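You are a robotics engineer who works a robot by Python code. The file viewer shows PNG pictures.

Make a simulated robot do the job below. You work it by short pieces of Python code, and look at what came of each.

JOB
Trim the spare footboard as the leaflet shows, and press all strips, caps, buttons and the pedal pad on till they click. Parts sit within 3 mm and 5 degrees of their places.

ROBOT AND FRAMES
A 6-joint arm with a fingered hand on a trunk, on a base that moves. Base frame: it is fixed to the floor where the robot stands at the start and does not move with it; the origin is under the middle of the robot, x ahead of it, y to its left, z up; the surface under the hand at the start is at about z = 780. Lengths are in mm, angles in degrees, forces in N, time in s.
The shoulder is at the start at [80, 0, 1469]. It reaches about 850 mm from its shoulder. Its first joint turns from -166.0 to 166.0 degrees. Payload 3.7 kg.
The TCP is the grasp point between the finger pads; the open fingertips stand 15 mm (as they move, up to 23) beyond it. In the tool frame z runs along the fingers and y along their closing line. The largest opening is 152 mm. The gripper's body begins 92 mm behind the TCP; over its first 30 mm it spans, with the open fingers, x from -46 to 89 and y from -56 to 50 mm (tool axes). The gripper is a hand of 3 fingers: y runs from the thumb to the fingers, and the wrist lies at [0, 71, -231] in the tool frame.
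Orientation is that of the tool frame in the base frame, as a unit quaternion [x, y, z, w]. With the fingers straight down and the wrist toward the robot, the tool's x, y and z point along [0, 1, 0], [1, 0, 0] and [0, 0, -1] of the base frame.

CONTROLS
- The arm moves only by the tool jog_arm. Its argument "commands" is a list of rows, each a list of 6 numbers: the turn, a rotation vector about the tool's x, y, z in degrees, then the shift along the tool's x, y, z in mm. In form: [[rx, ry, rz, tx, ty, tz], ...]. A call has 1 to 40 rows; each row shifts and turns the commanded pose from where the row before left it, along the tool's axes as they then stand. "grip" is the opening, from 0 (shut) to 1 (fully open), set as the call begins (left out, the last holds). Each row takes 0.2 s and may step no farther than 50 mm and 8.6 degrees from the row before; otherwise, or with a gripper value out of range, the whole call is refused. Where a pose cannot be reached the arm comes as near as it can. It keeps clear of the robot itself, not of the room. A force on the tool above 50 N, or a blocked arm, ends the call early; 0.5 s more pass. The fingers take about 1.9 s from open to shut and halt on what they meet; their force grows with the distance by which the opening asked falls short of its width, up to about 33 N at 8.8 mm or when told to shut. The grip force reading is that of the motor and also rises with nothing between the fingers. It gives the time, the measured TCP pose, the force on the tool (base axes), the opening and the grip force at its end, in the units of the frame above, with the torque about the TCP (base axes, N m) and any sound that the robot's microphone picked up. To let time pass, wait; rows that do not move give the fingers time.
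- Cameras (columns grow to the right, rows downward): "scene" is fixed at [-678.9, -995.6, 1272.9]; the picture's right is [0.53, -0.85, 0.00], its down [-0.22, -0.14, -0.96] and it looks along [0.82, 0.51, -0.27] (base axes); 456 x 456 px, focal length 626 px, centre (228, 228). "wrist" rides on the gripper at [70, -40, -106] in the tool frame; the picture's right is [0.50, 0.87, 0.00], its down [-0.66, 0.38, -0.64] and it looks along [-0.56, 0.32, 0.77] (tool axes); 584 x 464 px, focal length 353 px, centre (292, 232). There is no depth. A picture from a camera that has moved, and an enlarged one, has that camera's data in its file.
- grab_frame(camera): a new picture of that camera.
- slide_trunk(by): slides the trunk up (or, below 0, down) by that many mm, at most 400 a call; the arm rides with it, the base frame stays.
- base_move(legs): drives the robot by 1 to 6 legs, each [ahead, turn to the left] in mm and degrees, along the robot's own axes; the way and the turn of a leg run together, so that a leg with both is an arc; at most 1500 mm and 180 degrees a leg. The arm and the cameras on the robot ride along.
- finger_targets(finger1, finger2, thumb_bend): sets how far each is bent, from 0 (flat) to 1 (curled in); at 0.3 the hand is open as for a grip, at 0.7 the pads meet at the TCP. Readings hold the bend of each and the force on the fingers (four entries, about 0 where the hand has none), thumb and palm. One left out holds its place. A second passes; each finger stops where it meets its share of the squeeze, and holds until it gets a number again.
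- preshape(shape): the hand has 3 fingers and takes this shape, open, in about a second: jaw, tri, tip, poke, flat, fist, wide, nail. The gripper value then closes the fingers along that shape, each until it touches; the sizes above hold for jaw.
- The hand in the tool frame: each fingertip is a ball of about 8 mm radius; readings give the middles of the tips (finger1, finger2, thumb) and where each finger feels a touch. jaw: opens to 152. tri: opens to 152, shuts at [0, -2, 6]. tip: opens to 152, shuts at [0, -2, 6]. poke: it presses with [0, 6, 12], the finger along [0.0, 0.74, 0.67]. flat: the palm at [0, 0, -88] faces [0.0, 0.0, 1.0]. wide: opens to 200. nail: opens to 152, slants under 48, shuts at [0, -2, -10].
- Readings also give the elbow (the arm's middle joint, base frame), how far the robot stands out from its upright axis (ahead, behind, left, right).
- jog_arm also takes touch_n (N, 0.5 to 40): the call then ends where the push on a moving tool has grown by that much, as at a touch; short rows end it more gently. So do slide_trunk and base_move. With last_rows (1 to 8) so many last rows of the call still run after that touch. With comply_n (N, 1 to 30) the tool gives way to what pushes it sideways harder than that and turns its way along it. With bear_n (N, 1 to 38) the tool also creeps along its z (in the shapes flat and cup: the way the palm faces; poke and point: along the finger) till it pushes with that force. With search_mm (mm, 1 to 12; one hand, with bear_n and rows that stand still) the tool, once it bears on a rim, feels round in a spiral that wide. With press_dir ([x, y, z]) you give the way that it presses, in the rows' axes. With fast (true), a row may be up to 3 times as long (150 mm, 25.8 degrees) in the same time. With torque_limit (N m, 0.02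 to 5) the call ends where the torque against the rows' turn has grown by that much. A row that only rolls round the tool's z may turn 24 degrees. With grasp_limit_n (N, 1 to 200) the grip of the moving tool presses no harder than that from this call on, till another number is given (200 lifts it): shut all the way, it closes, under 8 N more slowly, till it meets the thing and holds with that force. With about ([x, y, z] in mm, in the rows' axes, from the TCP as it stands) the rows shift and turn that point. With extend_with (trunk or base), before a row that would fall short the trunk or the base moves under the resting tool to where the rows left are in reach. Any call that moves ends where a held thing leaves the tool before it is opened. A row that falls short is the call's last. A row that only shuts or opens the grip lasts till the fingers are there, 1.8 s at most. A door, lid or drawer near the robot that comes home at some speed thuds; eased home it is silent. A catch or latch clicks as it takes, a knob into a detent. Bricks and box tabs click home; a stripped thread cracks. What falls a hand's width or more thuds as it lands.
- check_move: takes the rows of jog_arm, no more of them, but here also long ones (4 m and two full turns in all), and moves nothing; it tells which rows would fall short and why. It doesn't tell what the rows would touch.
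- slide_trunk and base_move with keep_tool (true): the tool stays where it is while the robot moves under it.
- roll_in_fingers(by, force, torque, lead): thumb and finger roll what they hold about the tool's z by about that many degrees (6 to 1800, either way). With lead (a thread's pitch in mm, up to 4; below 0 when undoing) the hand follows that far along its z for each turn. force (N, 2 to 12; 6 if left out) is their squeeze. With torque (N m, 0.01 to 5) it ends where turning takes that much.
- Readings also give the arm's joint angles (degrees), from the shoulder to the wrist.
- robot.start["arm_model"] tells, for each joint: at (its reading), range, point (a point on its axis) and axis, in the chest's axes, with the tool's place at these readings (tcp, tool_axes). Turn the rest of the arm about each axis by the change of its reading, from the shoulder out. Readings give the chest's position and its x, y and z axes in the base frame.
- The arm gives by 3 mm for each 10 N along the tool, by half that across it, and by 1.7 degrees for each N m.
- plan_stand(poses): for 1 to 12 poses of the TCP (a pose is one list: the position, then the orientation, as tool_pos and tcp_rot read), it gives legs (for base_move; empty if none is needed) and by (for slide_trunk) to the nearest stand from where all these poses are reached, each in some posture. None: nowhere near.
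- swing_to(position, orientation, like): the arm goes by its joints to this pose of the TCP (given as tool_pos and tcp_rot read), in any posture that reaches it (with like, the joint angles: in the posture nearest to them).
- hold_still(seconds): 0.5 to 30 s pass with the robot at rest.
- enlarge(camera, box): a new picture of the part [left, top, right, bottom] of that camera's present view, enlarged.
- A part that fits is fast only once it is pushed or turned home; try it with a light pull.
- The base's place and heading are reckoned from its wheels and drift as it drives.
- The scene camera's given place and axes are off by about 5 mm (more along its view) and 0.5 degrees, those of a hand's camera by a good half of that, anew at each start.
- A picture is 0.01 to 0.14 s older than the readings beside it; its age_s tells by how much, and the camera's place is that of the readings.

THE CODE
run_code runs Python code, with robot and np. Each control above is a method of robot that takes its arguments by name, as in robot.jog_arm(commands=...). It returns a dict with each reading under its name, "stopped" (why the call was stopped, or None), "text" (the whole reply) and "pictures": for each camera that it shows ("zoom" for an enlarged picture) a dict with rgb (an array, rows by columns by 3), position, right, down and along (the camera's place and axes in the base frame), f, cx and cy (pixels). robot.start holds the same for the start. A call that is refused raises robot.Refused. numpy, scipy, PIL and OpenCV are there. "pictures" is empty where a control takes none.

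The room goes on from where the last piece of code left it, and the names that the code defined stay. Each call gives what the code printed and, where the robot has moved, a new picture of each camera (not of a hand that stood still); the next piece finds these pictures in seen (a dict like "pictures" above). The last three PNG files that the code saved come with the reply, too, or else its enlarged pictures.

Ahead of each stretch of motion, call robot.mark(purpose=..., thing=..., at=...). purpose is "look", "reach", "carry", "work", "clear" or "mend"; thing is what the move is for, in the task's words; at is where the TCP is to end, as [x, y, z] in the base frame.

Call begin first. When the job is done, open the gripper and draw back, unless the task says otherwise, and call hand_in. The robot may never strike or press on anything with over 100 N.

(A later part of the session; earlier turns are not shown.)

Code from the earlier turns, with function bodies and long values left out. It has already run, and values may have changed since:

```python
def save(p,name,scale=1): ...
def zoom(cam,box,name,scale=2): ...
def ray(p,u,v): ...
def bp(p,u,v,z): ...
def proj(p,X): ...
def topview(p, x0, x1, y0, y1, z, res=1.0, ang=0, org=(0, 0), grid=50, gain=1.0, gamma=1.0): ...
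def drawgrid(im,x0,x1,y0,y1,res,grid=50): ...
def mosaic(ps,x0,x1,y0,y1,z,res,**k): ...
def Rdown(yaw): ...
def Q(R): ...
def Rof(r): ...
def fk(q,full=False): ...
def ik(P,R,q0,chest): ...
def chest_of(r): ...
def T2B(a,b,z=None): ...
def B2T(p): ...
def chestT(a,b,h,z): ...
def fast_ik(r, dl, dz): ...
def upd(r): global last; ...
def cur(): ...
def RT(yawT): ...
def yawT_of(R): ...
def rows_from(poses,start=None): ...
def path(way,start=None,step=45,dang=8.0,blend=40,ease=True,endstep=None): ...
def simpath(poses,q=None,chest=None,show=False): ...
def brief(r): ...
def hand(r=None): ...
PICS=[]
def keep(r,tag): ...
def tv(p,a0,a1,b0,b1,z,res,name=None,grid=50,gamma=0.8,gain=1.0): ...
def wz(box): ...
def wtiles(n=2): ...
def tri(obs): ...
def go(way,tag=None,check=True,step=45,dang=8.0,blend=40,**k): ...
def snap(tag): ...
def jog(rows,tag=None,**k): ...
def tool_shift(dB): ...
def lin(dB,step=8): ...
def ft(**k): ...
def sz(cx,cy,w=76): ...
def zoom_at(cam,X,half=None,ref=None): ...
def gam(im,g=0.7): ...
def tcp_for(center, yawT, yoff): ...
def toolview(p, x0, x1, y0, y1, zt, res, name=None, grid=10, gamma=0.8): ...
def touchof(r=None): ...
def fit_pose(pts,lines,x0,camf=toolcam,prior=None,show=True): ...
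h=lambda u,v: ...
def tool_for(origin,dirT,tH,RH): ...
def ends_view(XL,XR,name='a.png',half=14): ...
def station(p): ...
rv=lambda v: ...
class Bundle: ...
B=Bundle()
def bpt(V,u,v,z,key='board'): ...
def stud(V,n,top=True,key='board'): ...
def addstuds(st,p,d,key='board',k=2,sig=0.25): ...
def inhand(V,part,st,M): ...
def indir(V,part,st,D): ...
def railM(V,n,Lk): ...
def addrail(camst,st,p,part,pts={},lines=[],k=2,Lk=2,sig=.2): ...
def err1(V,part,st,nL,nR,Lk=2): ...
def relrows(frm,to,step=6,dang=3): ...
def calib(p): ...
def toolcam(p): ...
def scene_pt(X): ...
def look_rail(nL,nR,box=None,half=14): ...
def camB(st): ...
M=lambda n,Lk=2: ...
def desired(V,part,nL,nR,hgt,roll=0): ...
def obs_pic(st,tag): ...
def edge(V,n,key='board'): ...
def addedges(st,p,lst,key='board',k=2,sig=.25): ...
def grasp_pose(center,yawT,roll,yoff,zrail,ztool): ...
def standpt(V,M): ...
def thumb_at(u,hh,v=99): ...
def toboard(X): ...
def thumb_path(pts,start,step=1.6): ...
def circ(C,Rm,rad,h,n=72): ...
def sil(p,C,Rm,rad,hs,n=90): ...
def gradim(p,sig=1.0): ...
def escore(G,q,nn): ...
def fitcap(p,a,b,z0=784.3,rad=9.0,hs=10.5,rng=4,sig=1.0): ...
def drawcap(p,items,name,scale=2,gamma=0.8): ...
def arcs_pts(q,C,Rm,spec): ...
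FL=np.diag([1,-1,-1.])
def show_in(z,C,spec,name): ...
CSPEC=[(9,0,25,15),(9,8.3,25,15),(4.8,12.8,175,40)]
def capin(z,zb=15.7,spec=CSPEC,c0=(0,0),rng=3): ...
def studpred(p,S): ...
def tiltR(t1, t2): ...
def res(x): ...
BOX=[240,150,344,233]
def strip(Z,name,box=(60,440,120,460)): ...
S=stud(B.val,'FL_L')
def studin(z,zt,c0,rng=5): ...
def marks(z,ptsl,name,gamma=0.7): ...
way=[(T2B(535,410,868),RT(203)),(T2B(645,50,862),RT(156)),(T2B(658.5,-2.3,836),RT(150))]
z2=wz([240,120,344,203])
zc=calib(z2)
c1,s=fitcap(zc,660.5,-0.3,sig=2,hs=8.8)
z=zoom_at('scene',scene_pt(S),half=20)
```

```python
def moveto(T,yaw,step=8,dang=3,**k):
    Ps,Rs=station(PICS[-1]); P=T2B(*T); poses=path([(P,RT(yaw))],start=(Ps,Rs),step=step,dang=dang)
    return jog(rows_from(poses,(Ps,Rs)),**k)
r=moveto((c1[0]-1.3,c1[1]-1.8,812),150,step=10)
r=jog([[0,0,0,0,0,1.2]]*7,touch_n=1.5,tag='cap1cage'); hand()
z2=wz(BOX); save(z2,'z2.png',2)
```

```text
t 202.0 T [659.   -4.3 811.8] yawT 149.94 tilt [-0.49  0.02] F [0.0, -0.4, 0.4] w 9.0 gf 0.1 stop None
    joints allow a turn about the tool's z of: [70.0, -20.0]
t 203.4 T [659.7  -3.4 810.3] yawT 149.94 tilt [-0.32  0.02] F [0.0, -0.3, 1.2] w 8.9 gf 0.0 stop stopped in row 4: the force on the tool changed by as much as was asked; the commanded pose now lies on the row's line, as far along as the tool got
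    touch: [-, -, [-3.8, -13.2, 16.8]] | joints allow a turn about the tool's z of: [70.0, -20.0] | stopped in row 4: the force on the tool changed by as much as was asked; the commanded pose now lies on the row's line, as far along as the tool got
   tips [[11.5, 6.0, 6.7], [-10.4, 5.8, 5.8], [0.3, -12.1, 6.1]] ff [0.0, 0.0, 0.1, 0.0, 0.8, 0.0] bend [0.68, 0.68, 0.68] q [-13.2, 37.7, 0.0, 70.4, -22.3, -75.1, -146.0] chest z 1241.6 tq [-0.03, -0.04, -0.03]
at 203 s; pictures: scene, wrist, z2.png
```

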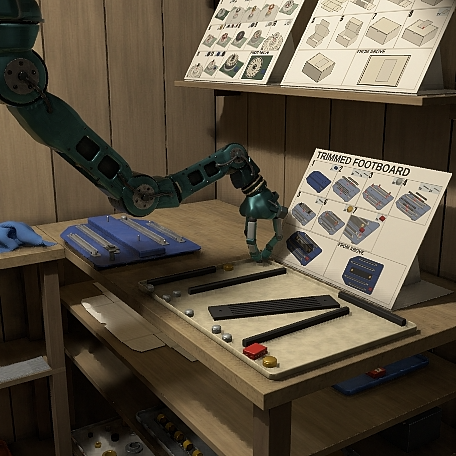

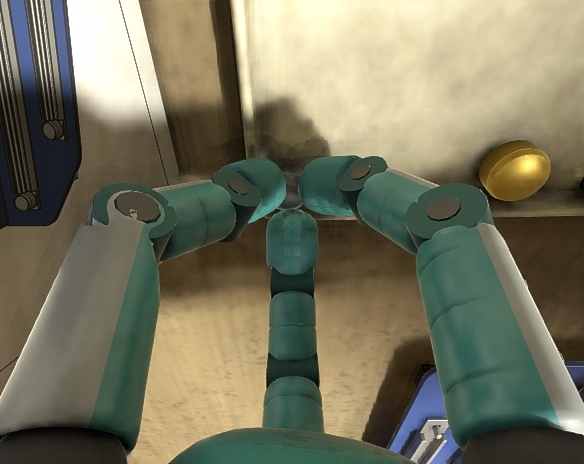

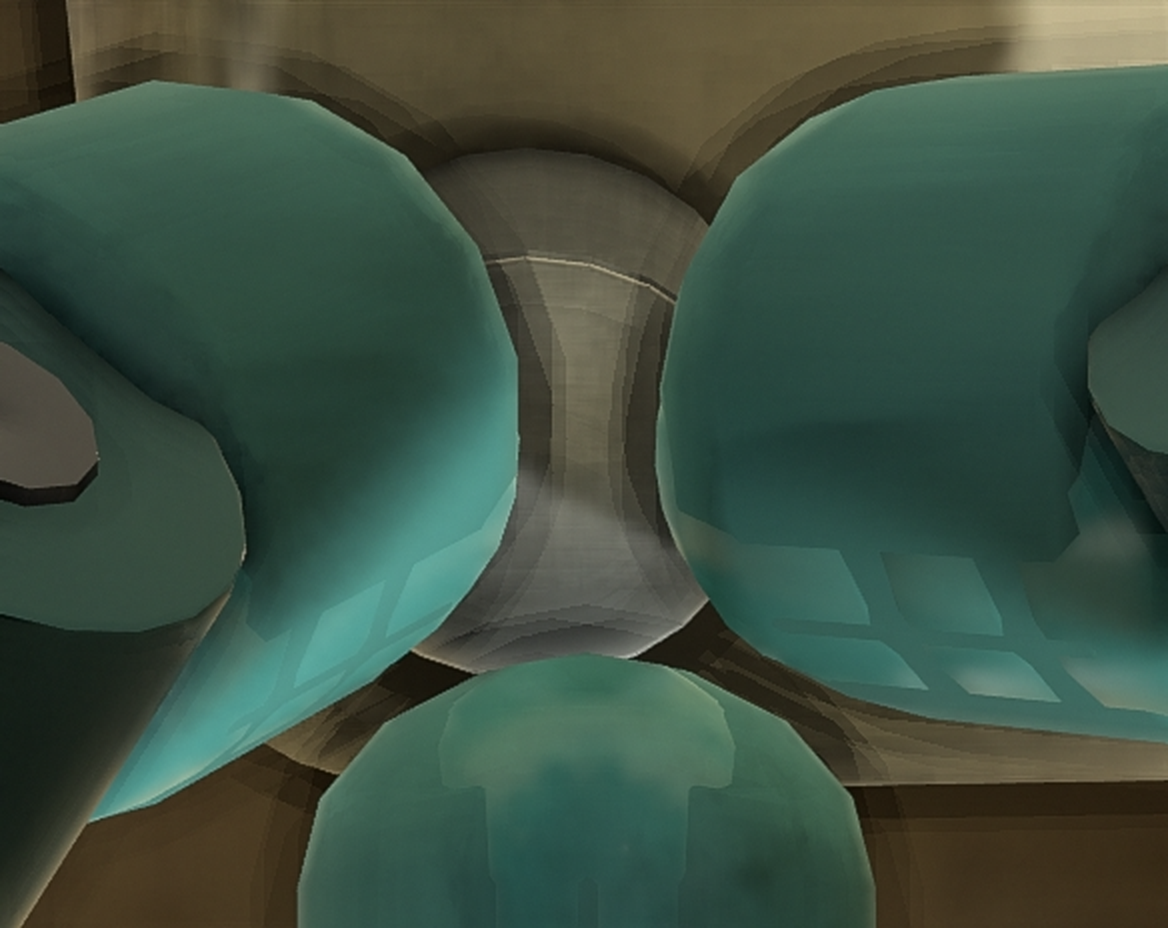

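```python
def drag(T,ws=(0.04,0.05,0.1,0.2,0.27,0.22,0.12),tag='drag'):
    Ps,Rs=station(PICS[-1]); d=T2B(T[0],T[1],0)-np.r_[Ps[:2],0]
    robot.mark(purpose='work',thing='grey cap (slide clear of the rim)',at=T2B(T[0],T[1],808).tolist())
    r=jog([[0,0,0]+(Rs.T@d*w).tolist() for w in ws],bear_n=2.5,tag=tag); hand(); return r
r=drag((633,-32))
z2=wz(BOX); save(z2,'z2.png',2)
```

```text
t 205.3 T [633.8 -32.2 807.4] yawT 149.94 tilt [-0.24  0.09] F [1.2, 0.5, 3.0] w 8.9 gf 0.1 stop None
    touch: [-, [-8.8, 3.0, 12.9], [-2.1, -9.1, 12.2]] | joints allow a turn about the tool's z of: [90.0, -20.0]
   tips [[11.5, 6.0, 6.7], [-10.4, 5.8, 5.8], [0.3, -12.1, 6.1]] ff [0.0, 2.2, 0.0, 0.0, 1.1, 0.0] bend [0.68, 0.68, 0.68] q [-9.9, 32.4, 0.0, 79.9, -20.0, -77.8, -150.4] chest z 1241.7 tq [0.02, -0.04, -0.02]
at 205 s; pictures: scene, wrist, z2.png
```

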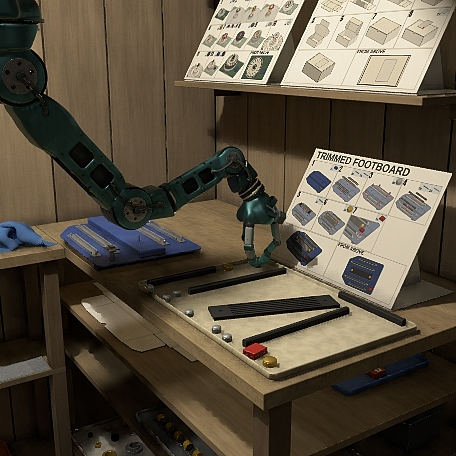

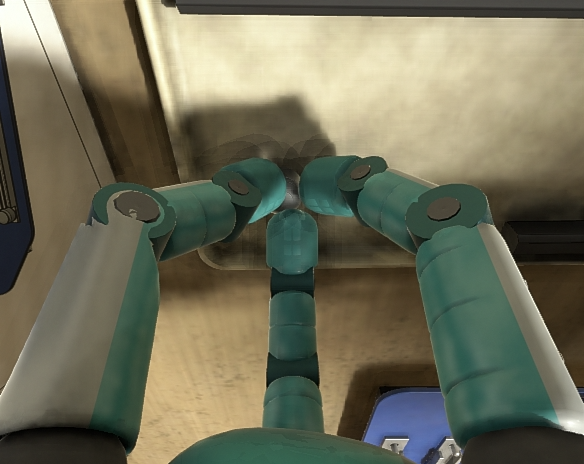

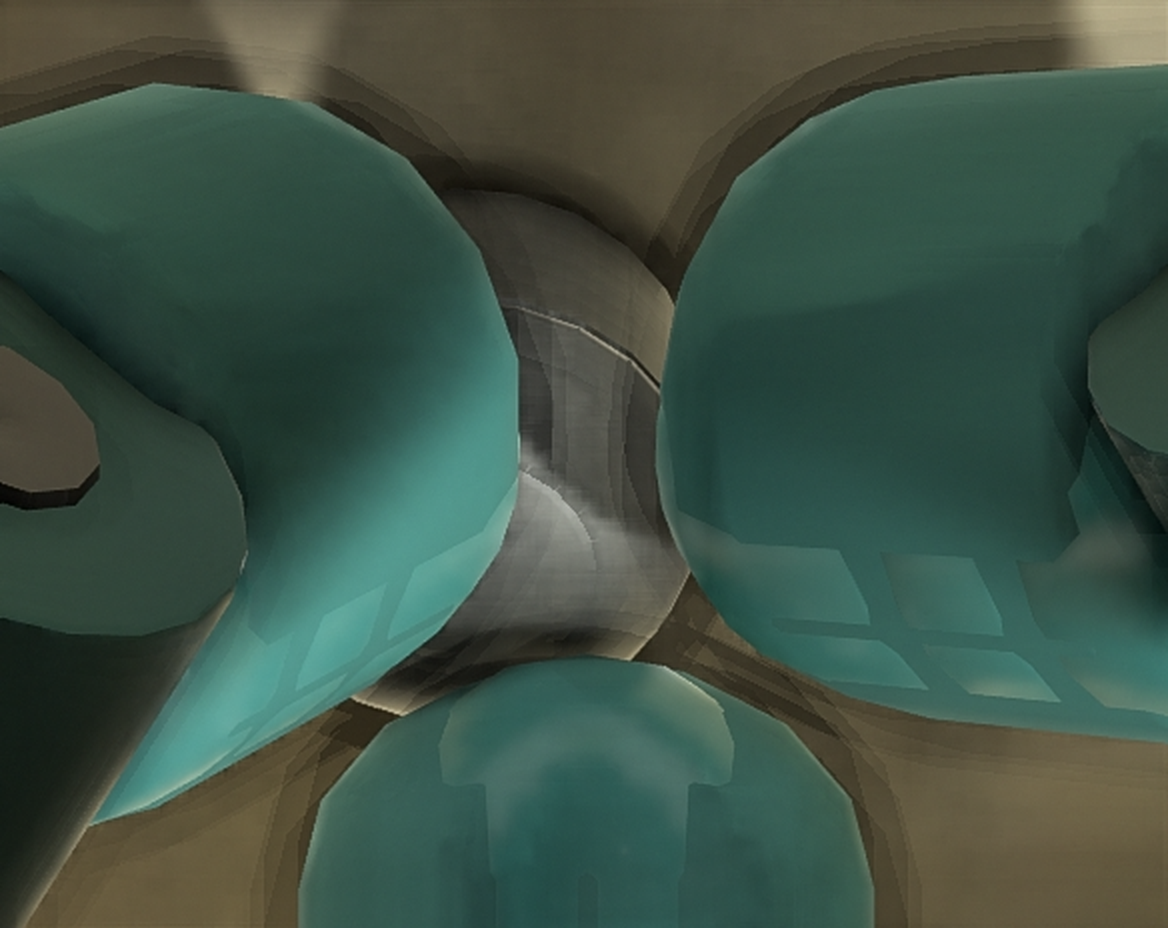

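```python
robot.mark(purpose='reach',thing='grey cap',at=T2B(636,-31,800).tolist())
r=jog([[0,0,0,-0.8,-0.8,-0.8],[0,0,0,-1.5,-1.3,2],[0,0,0,-0.6,-0.5,2.8],[0,0,0,0,0,2]],grip=0.16,tag='cap1sp')
z2=wz(BOX); zb=station(PICS[-1])[0][2]-783.8; c=capin(z2,zb); print(c)
def grab(c,tag,F=4,bear=3,n=2):
    r=jog([[0,0,0,c[0]/n,c[1]/n,0]]*n,bear_n=bear); 
    r=jog([[0,0,0,0,0,0]],grip=0.0,grasp_limit_n=F,bear_n=bear); hand()
    return r
marks(z2,[arcs_pts(toolcam(z2),c,FL,CSPEC)[0]],'z2.png')
```

```text
t 206.4 T [636.1 -30.8 799.9] yawT 149.94 tilt [-0.57 -0.05] F [0.0, -0.6, 0.3] w 25.1 gf 0.0 stop None
    touch: [-, -, [-4.7, -21.9, 16.3]] | joints allow a turn about the tool's z of: [90.0, -20.0]
[-1.02 -0.12 16.1 ]
at 206 s; pictures: scene, wrist, z2.png
```

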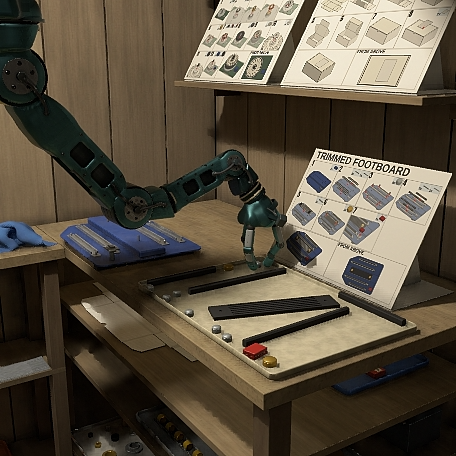

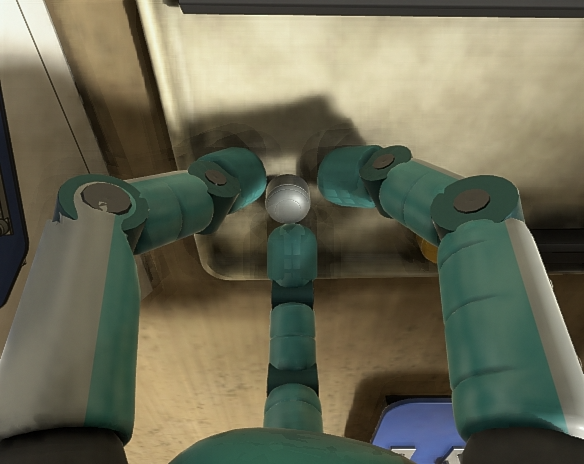

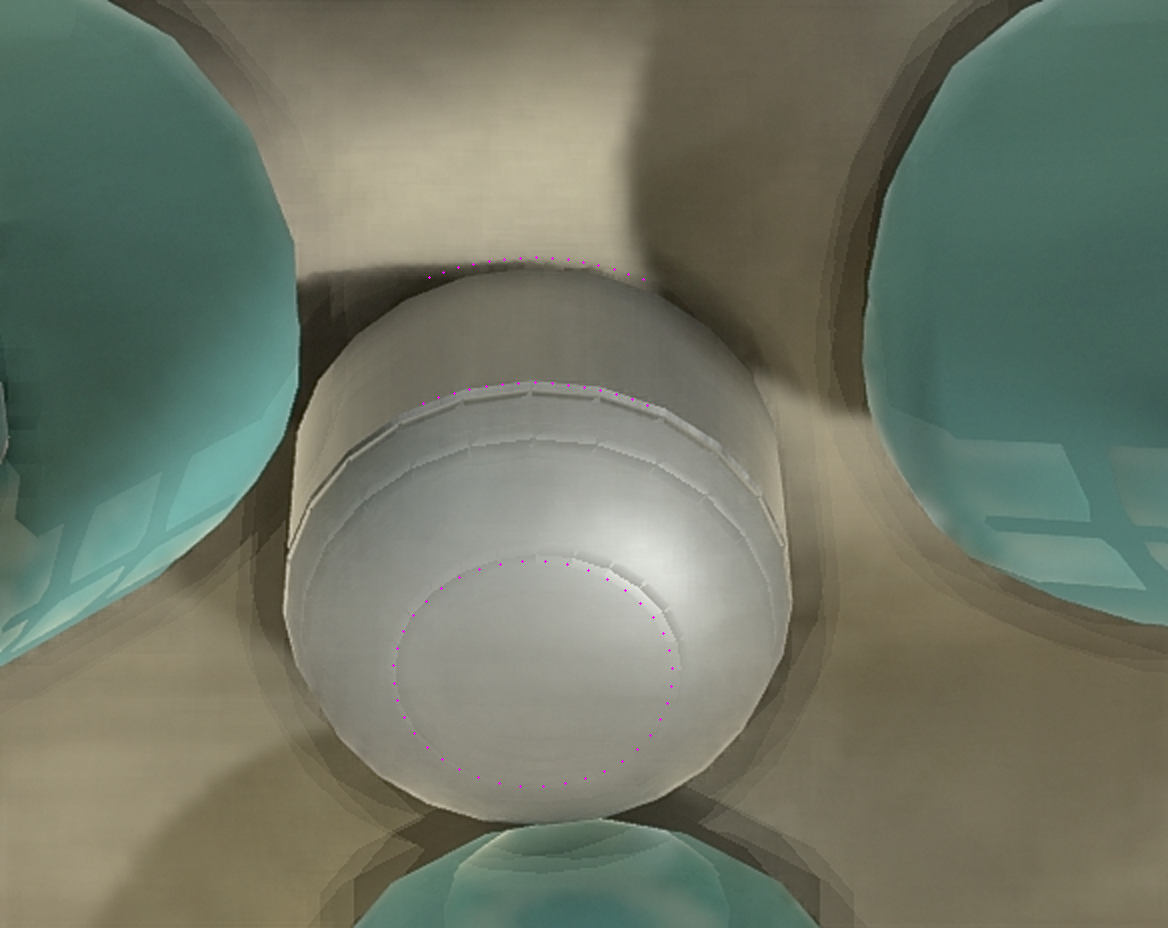

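```python
CSPEC=[(8.8,0,25,15),(8.85,8.3,25,15),(4.9,12.7,175,40)]
r=jog([[0,0,0,-1.0,-0.6,0]],grip=0.0,grasp_limit_n=4,bear_n=4); hand()
Z=[wz(BOX)]
S=stud(B.val,'FS_L')
robot.mark(purpose='carry',thing='grey cap',at=(S+[0,0,8]).tolist())
r=jog([[0,0,0,0,0,-5],[0,0,0,0,0,-8],[0,0,0,0,0,-8]]); hand()
Z.append(wz(BOX))
r=go([(T2B(632,-5,836),RT(154)),(T2B(606,190,842),RT(180))],step=28,dang=6,blend=30,tag='c1mid'); hand()
Z.append(wz(BOX)); strip(Z,'cmp.png'); print([capin(z,16.0,spec=CSPEC).round(2) for z in Z])
```

```text
t 207.1 T [638.2 -31.2 800.8] yawT 149.94 tilt [-0.49  0.02] F [0.4, -0.1, 1.3] w 11.7 gf 3.9 stop None
    touch: [[8.6, 4.8, 7.8], [-7.7, 5.1, 7.9], [-1.4, -10.1, 8.7]] | joints allow a turn about the tool's z of: [90.0, -20.0]
   tips [[12.8, 7.8, 7.1], [-14.9, 7.8, 6.7], [0.1, -15.4, 6.4]] ff [1.6, 1.2, 0.0, 0.1, 2.0, 0.1] bend [0.66, 0.65, 0.67] q [-10.1, 32.9, 0.0, 77.3, -20.4, -76.0, -149.6] chest z 1241.7 tq [-0.05, -0.02, 0.01]
t 208.2 T [637.4 -31.1 820.8] yawT 149.94 tilt [-0.49  0.02] F [0.3, 0.1, -1.1] w 14.6 gf 2.8 stop None
    touch: [[7.5, 5.3, 8.3], [-8.1, 5.0, 8.2], [0.0, -8.1, 8.0]] | joints allow a turn about the tool's z of: [90.0, -20.0]
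   tips [[14.0, 7.6, 5.8], [-14.4, 8.3, 6.5], [0.2, -15.4, 6.2]] ff [2.3, 2.8, 0.0, 0.1, 2.8, 0.0] bend [0.66, 0.66, 0.66] q [-10.1, 33.8, 0.0, 80.3, -20.1, -79.6, -150.9] chest z 1241.7 tq [-0.02, 0.05, -0.01]
t 210.6 T [607.3 190.7 841.7] yawT 179.80 tilt [0.32 0.07] F [0.4, -0.2, -0.4] w 14.2 gf 3.7 stop None
    touch: [[7.6, 4.2, 7.6], [-8.0, 4.9, 7.9], [0.4, -8.2, 8.2]] | joints allow a turn about the tool's z of: [100.0, -10.0]
   tips [[12.9, 7.9, 6.3], [-14.4, 8.3, 6.5], [-0.3, -14.1, 6.0]] ff [2.6, 2.8, 0.0, 0.0, 3.2, 0.0] bend [0.66, 0.66, 0.66] q [-33.4, 35.0, 0.0, 82.6, -15.9, -80.4, -157.7] chest z 1241.6 tq [-0.01, 0.01, -0.01]
[array([ 1.08,  1.38, 16.  ]), array([ 1.26,  1.5 , 16.  ]), array([ 1.14,  1.44, 16.  ])]
at 211 s; pictures: scene, wrist, cmp.png
```

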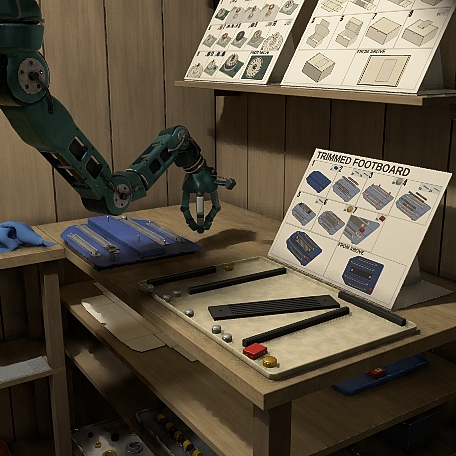

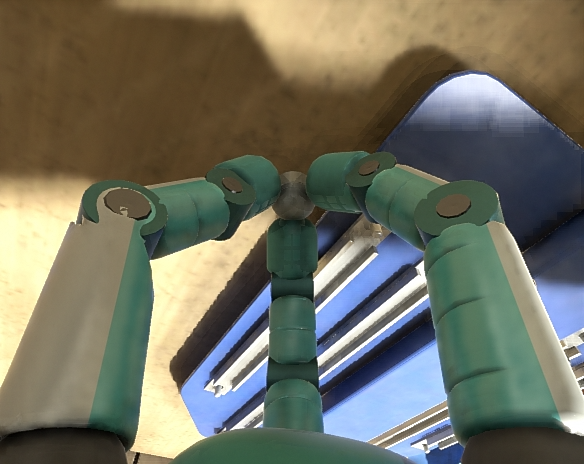

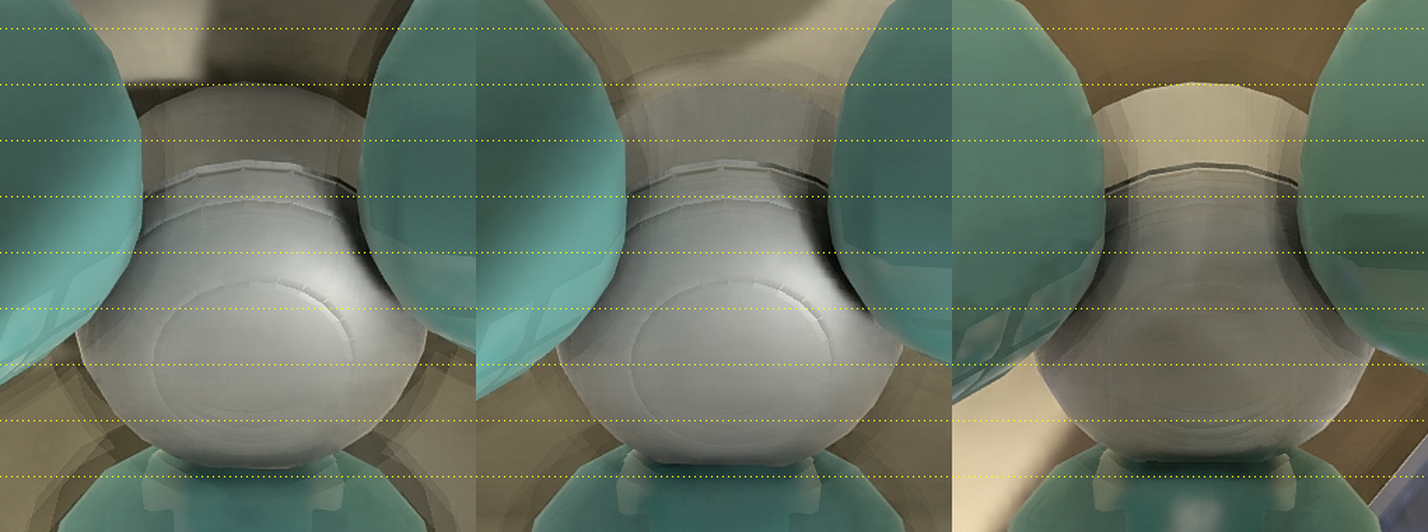

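```python
def lineup(S,zb=16.0,name='z2.png'):
    sp=studpred(PICS[-1],S); z2=wz([240,130,344,213]); q=toolcam(z2)
    cin=capin(z2,zb,spec=CSPEC,c0=(1,1),rng=2.4)
    # the stud's flat top: a small ring
    G=gradim(z2,1.0); best=sp[:2]
    def pts(C):
        a=arcs_pts(q,C,FL,[(1.35,0,170,24)]); t=arcs_pts(q,C+[0,0,1.4],np.diag([-1,1,-1.])@np.eye(3),[(2.45,0,180,48)])
        c=proj(q,C); dn=c-proj(q,C+[0,0,5.]); dn/=np.linalg.norm(dn); k=(t[0]-proj(q,C+[0,0,1.4]))@dn>-3
        return np.vstack([a[0],t[0][k]]),np.vstack([a[1],t[1][k]])
    for r_,st in ((4.5,0.25),(0.25,0.05)):
        c=[(escore(G,*pts(np.array([best[0]+da,best[1]+db,sp[2]]))),best[0]+da,best[1]+db) for da in np.arange(-r_,r_+.01,st) for db in np.arange(-r_,r_+.01,st)]
        s,*best=max(c)
    sin_=np.array([*best,sp[2]])
    marks(z2,[pts(sin_)[0],arcs_pts(q,cin,FL,CSPEC)[0]],name)
    print('stud',sin_.round(2),'pred',sp.round(2),'cap',cin.round(2)); return z2,sin_,cin
cin=capin(Z[-1],16.0,spec=CSPEC); Rt=RT(208.5); hov=S+[0,0,22]-Rt@cin
r=go([(hov,Rt)],step=28,dang=6,tag='c1hov'); hand()
z2,sin_,cin=lineup(S)
```

```text
t 213.1 T [554.  398.4 852. ] yawT 208.76 tilt [-0.07  0.15] F [0.1, -0.1, 0.3] w 14.1 gf 4.6 stop None
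    touch: [[8.2, 3.3, 8.4], [-8.2, 4.7, 7.8], [-0.5, -9.1, 7.8]] | joints allow a turn about the tool's z of: [50.0, 0.0]
   tips [[12.4, 6.9, 6.0], [-12.3, 7.8, 5.6], [0.2, -15.6, 6.0]] ff [3.0, 3.2, 0.0, 0.0, 2.7, 0.1] bend [0.67, 0.66, 0.67] q [-52.4, 47.8, 0.0, 59.7, -10.2, -68.9, -164.4] chest z 1241.7 tq [-0.02, -0.04, -0.01]
stud [ 3.31 -2.12 37.83] pred [ 2.56 -0.87 37.83] cap [ 1.12  0.82 16.  ]
at 213 s; pictures: scene, wrist, z2.png
```

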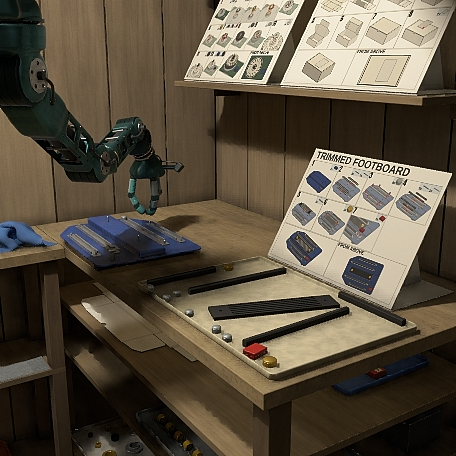

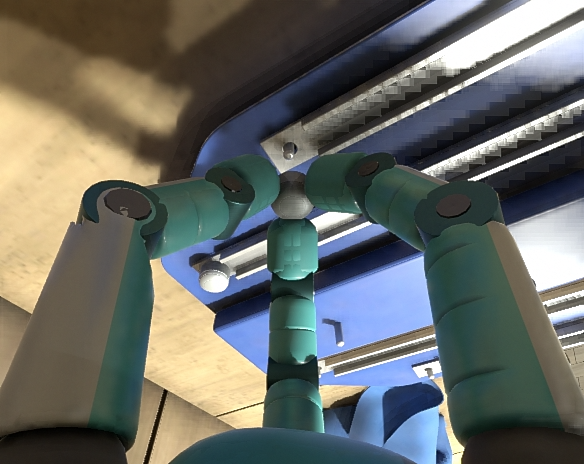

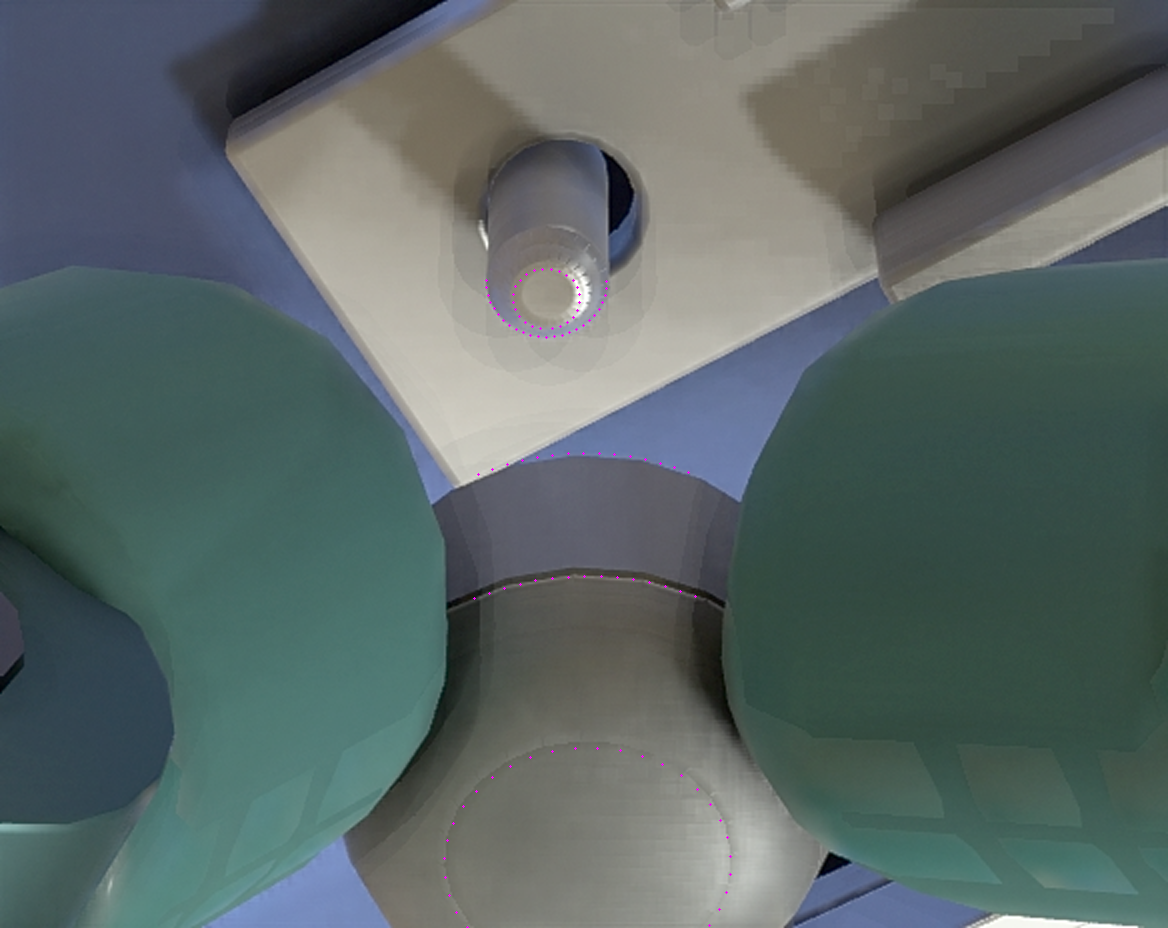

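```python
def lower(sin_,cin,S,tag,gap0=2.5,seat=7.5,press=14,F=12,n=12):
    d=sin_-cin; d[:2]+=0.3*np.array([.868,-.496]); h=d[2]-gap0
    r=jog([[0,0,0,d[0]*a,d[1]*a,h*b] for a,b in ((.45,.25),(.45,.4),(.1,.25),(0,.1))])
    r=jog([[0,0,0,0,0,1.1]]*n,touch_n=2.0,tag=tag)
    gap=station(PICS[-1])[0][2]-cin[2]-(S[2]-seat); print('bottom above seat',round(gap,1)); hand()
    return gap
def press(S,thing,bear=14,F=12,n=4):
    robot.mark(purpose='work',thing=thing+' (press till it clicks)',at=(cur()[0]-[0,0,1.5]).tolist())
    r=jog([[0,0,0,0,0,0]]*n,grasp_limit_n=F,bear_n=bear); hand(); return 'snap' in r['text'] or 'click' in r['text']
gap=lower(sin_,cin,S,'c1touch')
if gap<3.6: ok=press(S,'grey cap'); print(ok)
z=zoom_at('scene',scene_pt(S),half=20); save(z,'z1.png',2)
```

```text
t 214.2 T [559.7 397.1 833.6] yawT 208.60 tilt [-0.14  0.29] F [-0.6, 0.6, -0.2] w 14.1 gf 4.2 stop None
    touch: [[8.2, 3.4, 7.8], [-8.3, 4.7, 7.5], [-0.2, -9.1, 8.1]] | joints allow a turn about the tool's z of: [50.0, 0.0]
t 215.9 T [558.4 397.8 826.5] yawT 208.76 tilt [-0.14  0.29] F [-1.5, 0.2, 0.0] w 14.4 gf 4.1 stop stopped in row 6: the force on the tool changed by as much as was asked; the commanded pose now lies on the row's line, as far along as the tool got
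    touch: [[8.0, 5.2, 8.3], [-7.8, 5.1, 8.2], [-0.6, -7.6, 7.3]] | joints allow a turn about the tool's z of: [50.0, 0.0] | stopped in row 6: the force on the tool changed by as much as was asked; the commanded pose now lies on the row's line, as far along as the tool got
bottom above seat 3.9
   tips [[14.1, 7.8, 4.5], [-12.3, 7.8, 5.6], [0.2, -15.6, 6.0]] ff [2.7, 3.7, 0.1, 0.1, 2.8, 0.0] bend [0.67, 0.66, 0.66] q [-52.0, 47.7, 0.0, 54.4, -10.3, -63.5, -163.7] chest z 1241.6 tq [0.01, -0.01, 0.0]
at 216 s; pictures: scene, wrist, z1.png
```

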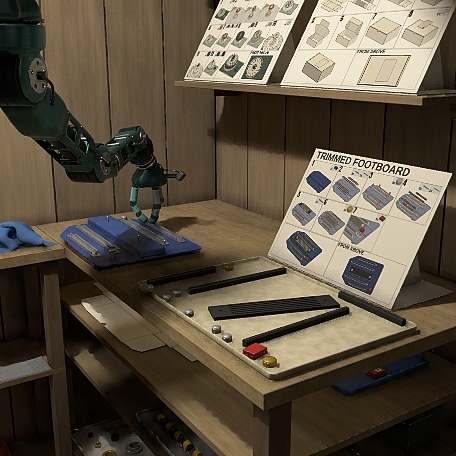

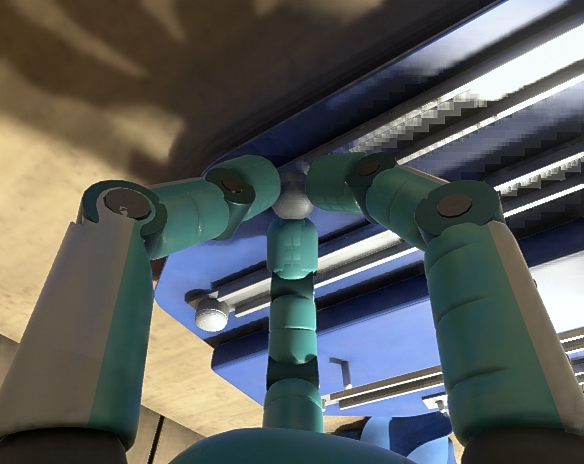

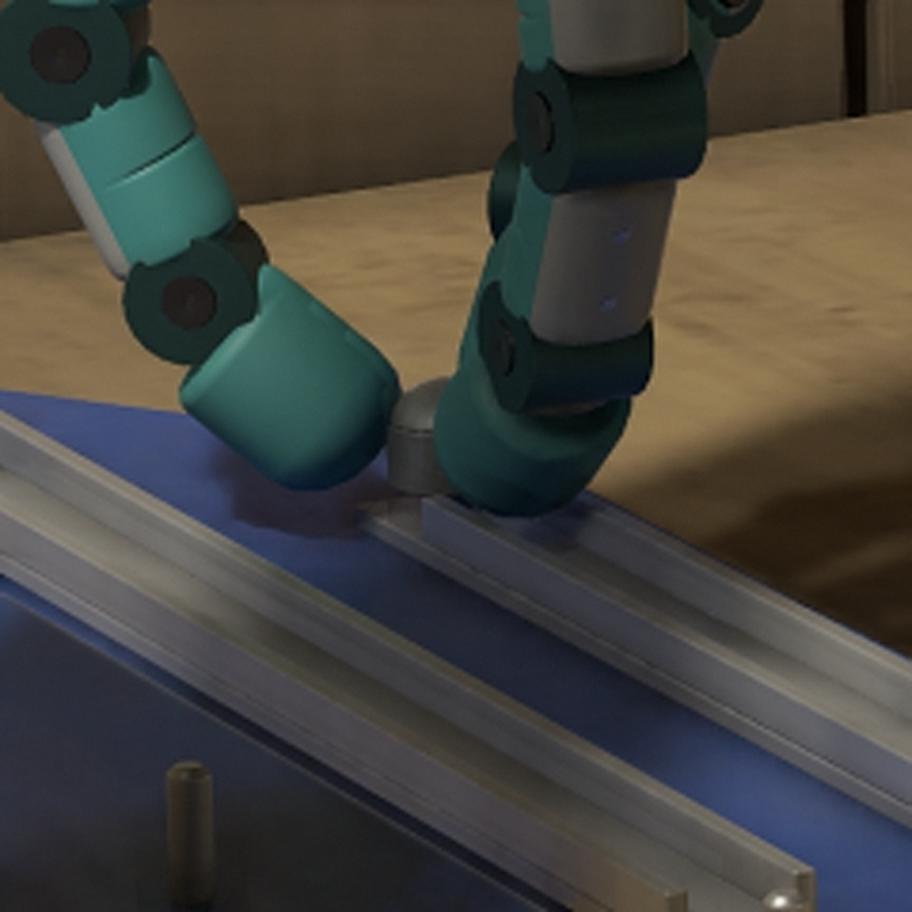

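```python
ok=press(S,'grey cap',n=5); print(ok)
z=zoom_at('scene',scene_pt(S),half=20); save(z,'z1.png',2)
```

```text
t 217.4 T [558.1 396.9 822.6] yawT 208.60 tilt [0.33 0.25] F [-1.9, 0.1, 13.4] w 14.9 gf 12.2 stop None
    mean force: [-2.68, -0.27, 9.59] | touch: [[7.5, 5.5, 6.9], [-8.3, 4.5, 7.5], [0.4, -7.8, 6.9]] | joints allow a turn about the tool's z of: [40.0, 0.0] | heard: snap
   tips [[12.5, 7.3, 4.3], [-13.0, 7.2, 5.7], [0.1, -12.4, 4.9]] ff [14.2, 14.0, 0.0, 0.0, 10.8, 0.0] bend [0.68, 0.67, 0.67] q [-52.1, 47.9, 0.0, 52.5, -10.7, -61.6, -163.3] chest z 1241.5 tq [0.02, 0.04, 0.02]
True
at 217 s; pictures: scene, wrist, z1.png
```

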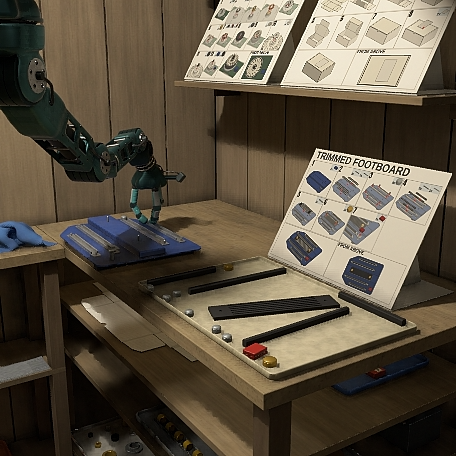

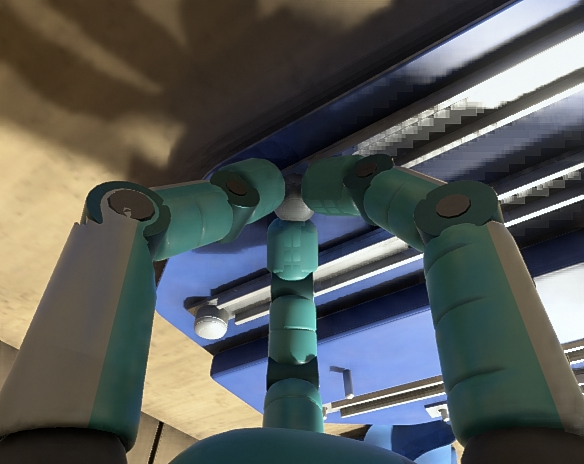

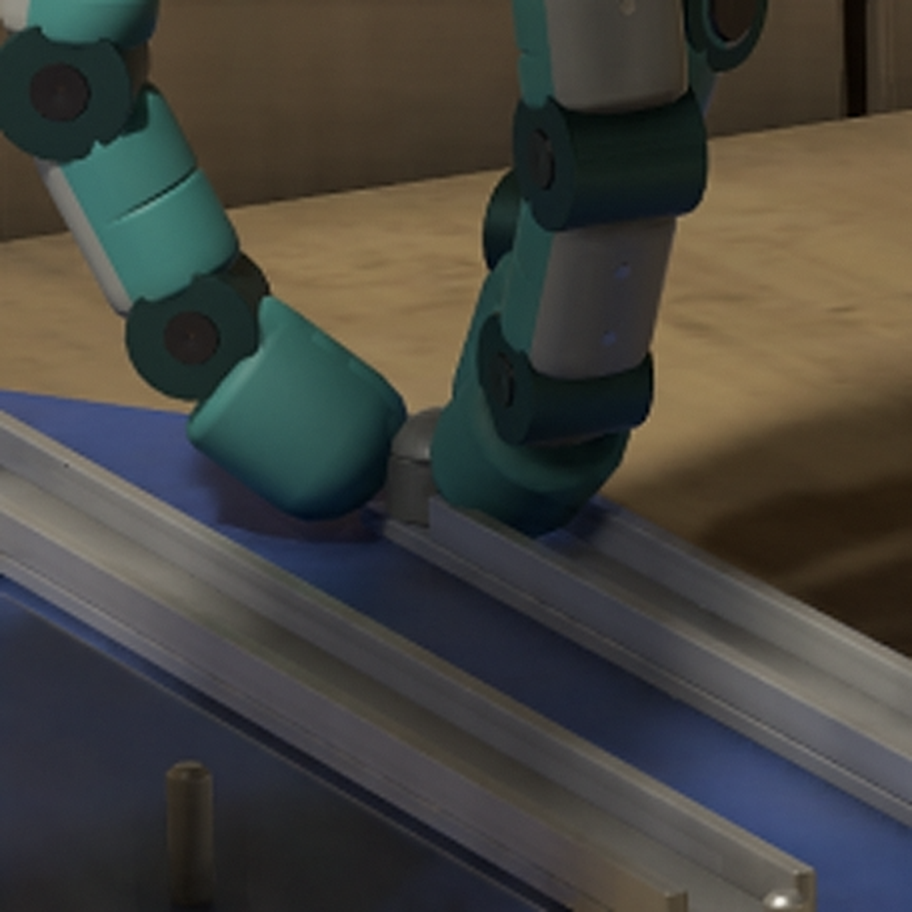

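```python
def letgo(thing,up=(-4,-4,-2.5),grip=0.15,F=7,rise=(-3,-8,-10)):
    robot.mark(purpose='work',thing=thing+' (light pull to check)',at=(cur()[0]+[0,0,2]).tolist())
    z0=cur()[0][2]; r=jog([[0,0,0,0,0,u] for u in up],grasp_limit_n=F); print('pull',r['wrist_force'][2],'rose',round(cur()[0][2]-z0,1))
    robot.mark(purpose='clear',thing=thing,at=(cur()[0]+[0,0,-sum(rise)]).tolist())
    return jog([[0,0,0,0,0,u] for u in rise],grip=grip)
r=letgo('grey cap',rise=(-2,-6),grip=0.16)
robot.mark(purpose='reach',thing='grey cap (front of the tray)',at=T2B(382,-97,800).tolist())
r=upd(robot.slide_trunk(by=95)); brief(r)
way=[(T2B(420,0,880),RT(118)),(T2B(382,-97,838),RT(97))]
print(simpath(path(way)))
r=go(way,tag='cap3pre',step=48,blend=80); hand()
pc=calib(PICS[-1]); tv(pc,325,435,-230,-10,788,0.22,'tv.png',grid=20)
z=zoom_at('scene',scene_pt(S),half=20); save(z,'z1.png',2)
```

```text
t 218.5 T [558.3 397.5 824.1] yawT 208.60 tilt [ 0.07 -0.15] F [-1.7, 2.2, 1.2] w 14.6 gf 6.6 stop None
    touch: [[7.4, 4.4, 7.8], [-7.9, 5.5, 8.0], [-0.3, -7.6, 7.9]] | joints allow a turn about the tool's z of: [40.0, 0.0]
pull 1.2 rose 1.5
t 219.4 T [559.1 398.1 833.5] yawT 208.60 tilt [ 0.07 -0.15] F [-1.5, 0.1, -0.4] w 22.2 gf 0.1 stop None
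    joints allow a turn about the tool's z of: [50.0, 0.0]
t 221.1 T [559.8 397.1 927.5] yawT 208.60 tilt [ 0.07 -0.15] F [-0.9, -0.1, 0.5] w 25.0 gf 0.0 stop None
{'err': np.float64(0.0), 'elbow_z': 994, 'j6': -107, 'j7': 161, 'q': array([  -4.51,   -3.52,    0.  ,  117.66,  -40.09, -101.57, -113.81])}
t 224.7 T [383.4 -99.3 838.5] yawT 97.28 tilt [-0.14  0.08] F [-1.0, -0.6, 0.3] w 25.1 gf 0.0 stop None
    joints allow a turn about the tool's z of: [20.0, -50.0]
   tips [[17.3, 9.3, 5.3], [-17.3, 9.7, 5.7], [-0.3, -20.3, 5.9]] ff [0.0, 0.0, 0.0, 0.0, 0.1, 0.0] bend [0.64, 0.64, 0.63] q [-4.2, -3.4, 0.0, 117.7, -39.9, -101.4, -114.4] chest z 1336.8 tq [-0.02, 0.0, -0.02]
at 225 s; pictures: scene, wrist, tv.png, z1.png
```

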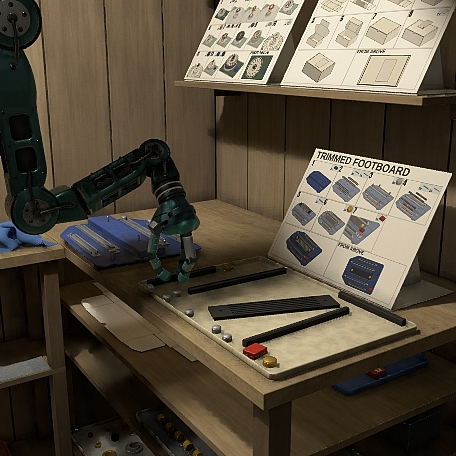

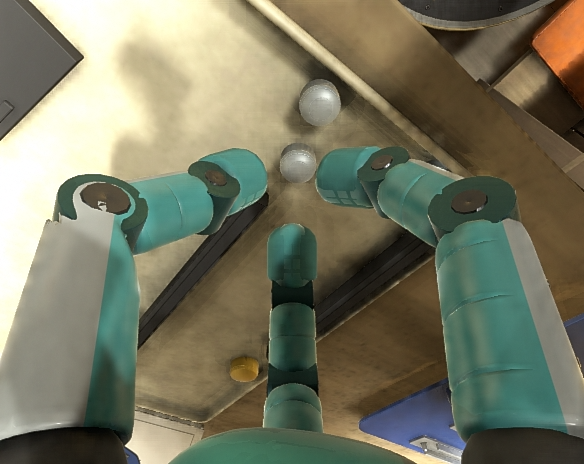

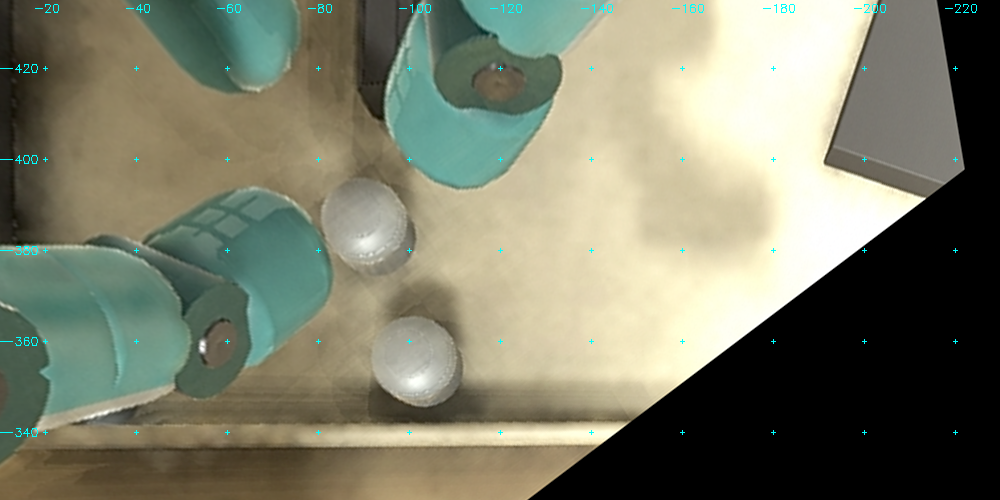

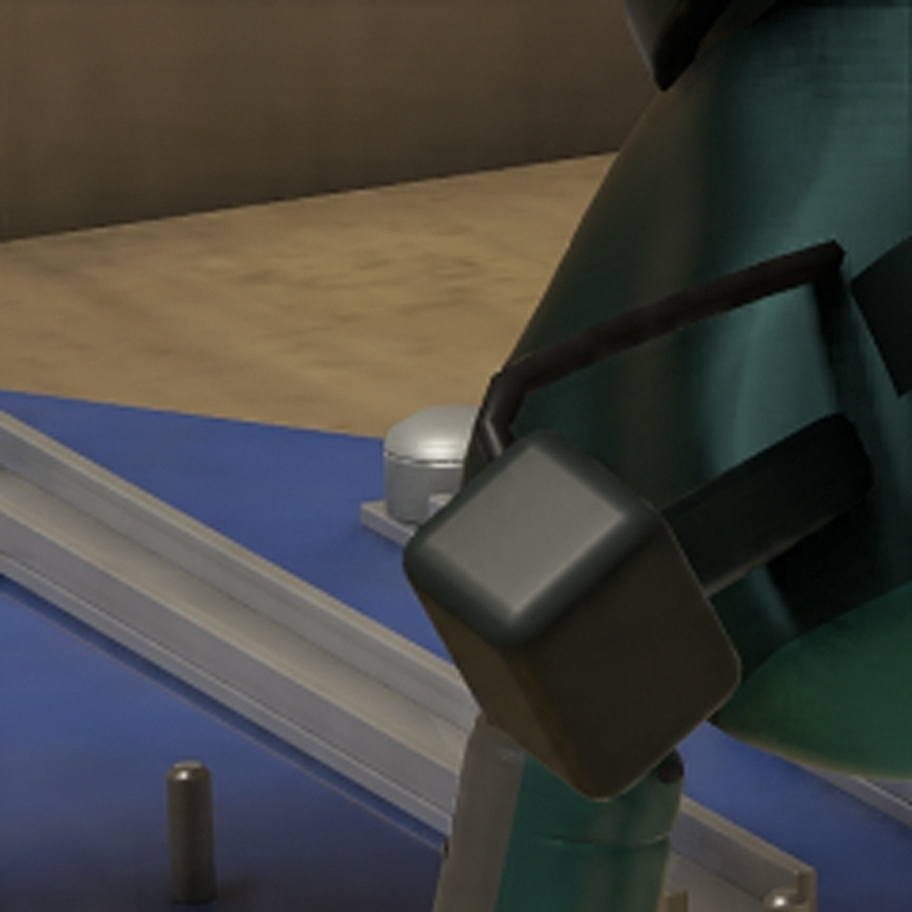

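```python
z2=wz([235,70,385,189]); zc=calib(z2)
c3,s3=fitcap(zc,385,-91,z0=783.9,sig=1.5,hs=8.8,rad=8.9); c4,s4=fitcap(zc,355.5,-102,z0=783.9,sig=1.5,hs=8.8,rad=8.9); print(c3,s3,c4,s4)
drawcap(zc,[(T2B(*c,783.9),np.eye(3),8.9,(0,8.3)) for c in (c3,c4)],'z2.png')
print(B2T(bp(calib(PICS[-1]),268,203,800)),B2T(bp(calib(PICS[-1]),268,194,786)))
```

```text
[384.8  -91.35] 0.21806294206172955 [ 355.3  -102.05] 0.22578775006391322
[406.52 -93.82 800.  ] [410.11 -92.12 786.  ]
at 225 s; pictures: z2.png
```

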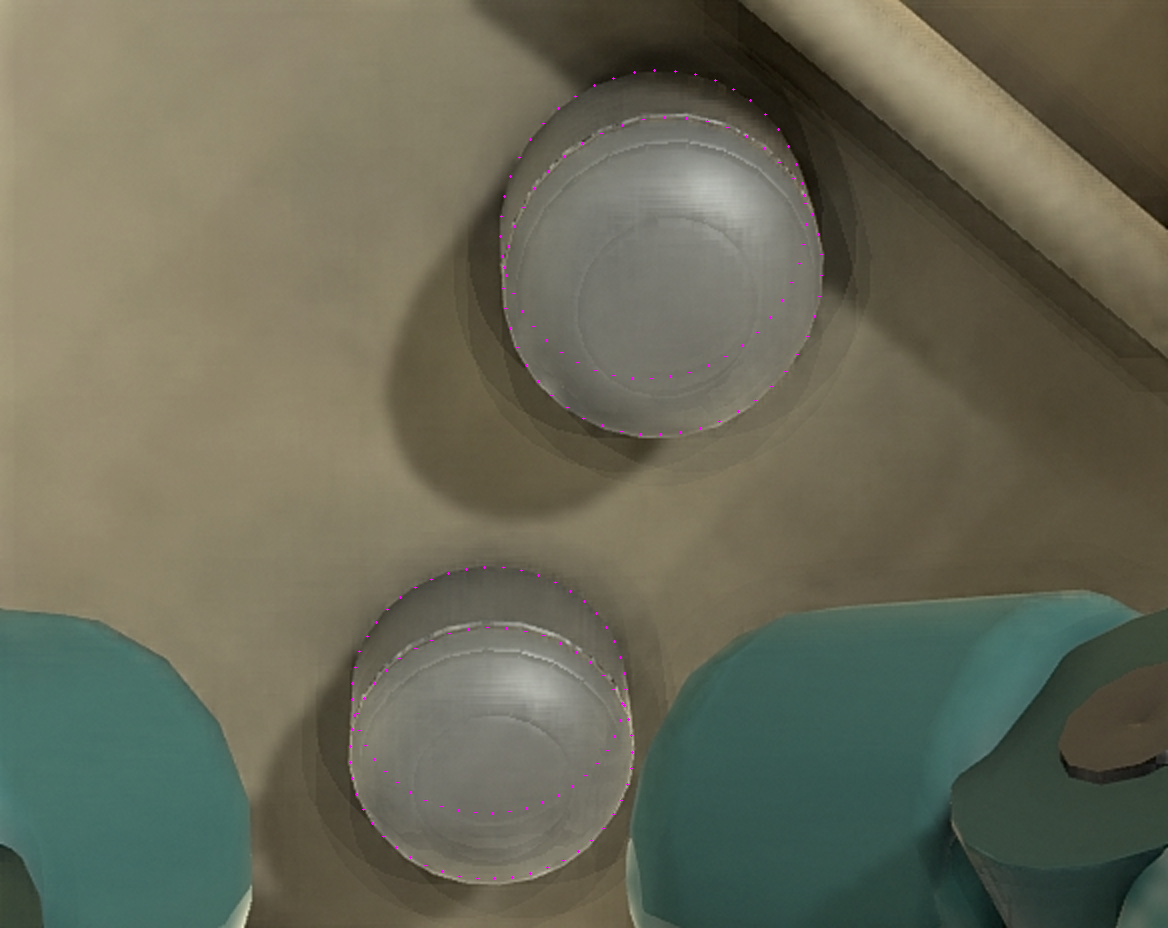

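```python
NAT=np.array([0.5,0.7])   # where a cap comes to rest in the hand
def pickcap(T,yaw,tag,F=4,first=True):
    if first:
        Pc=T2B(T[0],T[1],802.5)-RT(yaw)@np.r_[NAT,0]; r=moveto(B2T(Pc),yaw,step=12,tag=tag)
    z=wz(BOX); zb=station(PICS[-1])[0][2]-783.8; c=capin(z,zb,spec=CSPEC,c0=NAT,rng=3.6); d=c[:2]-NAT; print('cap in hand',c.round(2))
    marks(z,[arcs_pts(toolcam(z),c,FL,CSPEC)[0]],'z2.png')
    if np.linalg.norm(d)>3.6: return False
    r=jog([[0,0,0,d[0]*.7,d[1]*.7,0],[0,0,0,d[0]*.3,d[1]*.3,0]],bear_n=3)
    r=jog([[0,0,0,0,0,0]]*2,grip=0.0,grasp_limit_n=F,bear_n=3); hand()
    return True
ok=pickcap(c3,100,'cap3down')
Z=[wz(BOX)]; print(capin(Z[0],16,spec=CSPEC))
```

```text
t 226.0 T [386.5 -90.9 802.7] yawT 99.71 tilt [-0.26 -0.32] F [0.3, -0.1, -0.7] w 25.1 gf 0.0 stop None
    joints allow a turn about the tool's z of: [30.0, -50.0]
cap in hand [-2.38  2.32 18.66]
t 226.8 T [389.6 -89.2 801. ] yawT 99.71 tilt [-0.26 -0.32] F [1.2, 0.6, 0.1] w 25.1 gf 0.1 stop None
    joints allow a turn about the tool's z of: [30.0, -50.0]
t 228.5 T [387.5 -88.9 799.4] yawT 99.71 tilt [-0.15 -0.29] F [0.9, -0.6, 2.6] w 15.6 gf 4.3 stop None
    mean force: [0.51, -0.3, 2.77] | touch: [[10.2, 4.8, 9.0], [-3.4, 2.3, 7.7], [0.9, -13.0, 7.9]] | joints allow a turn about the tool's z of: [30.0, -50.0]
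   tips [[15.3, 8.1, 6.4], [-9.0, 5.0, 5.1], [0.3, -17.6, 6.5]] ff [4.1, 2.2, 0.1, 0.0, 4.2, 0.0] bend [0.66, 0.69, 0.65] q [-6.4, -4.2, 0.0, 109.6, -39.4, -94.4, -109.0] chest z 1336.8 tq [-0.01, 0.01, -0.01]
[ 1.92  0.66 16.  ]
at 229 s; pictures: scene, wrist, z2.png
```

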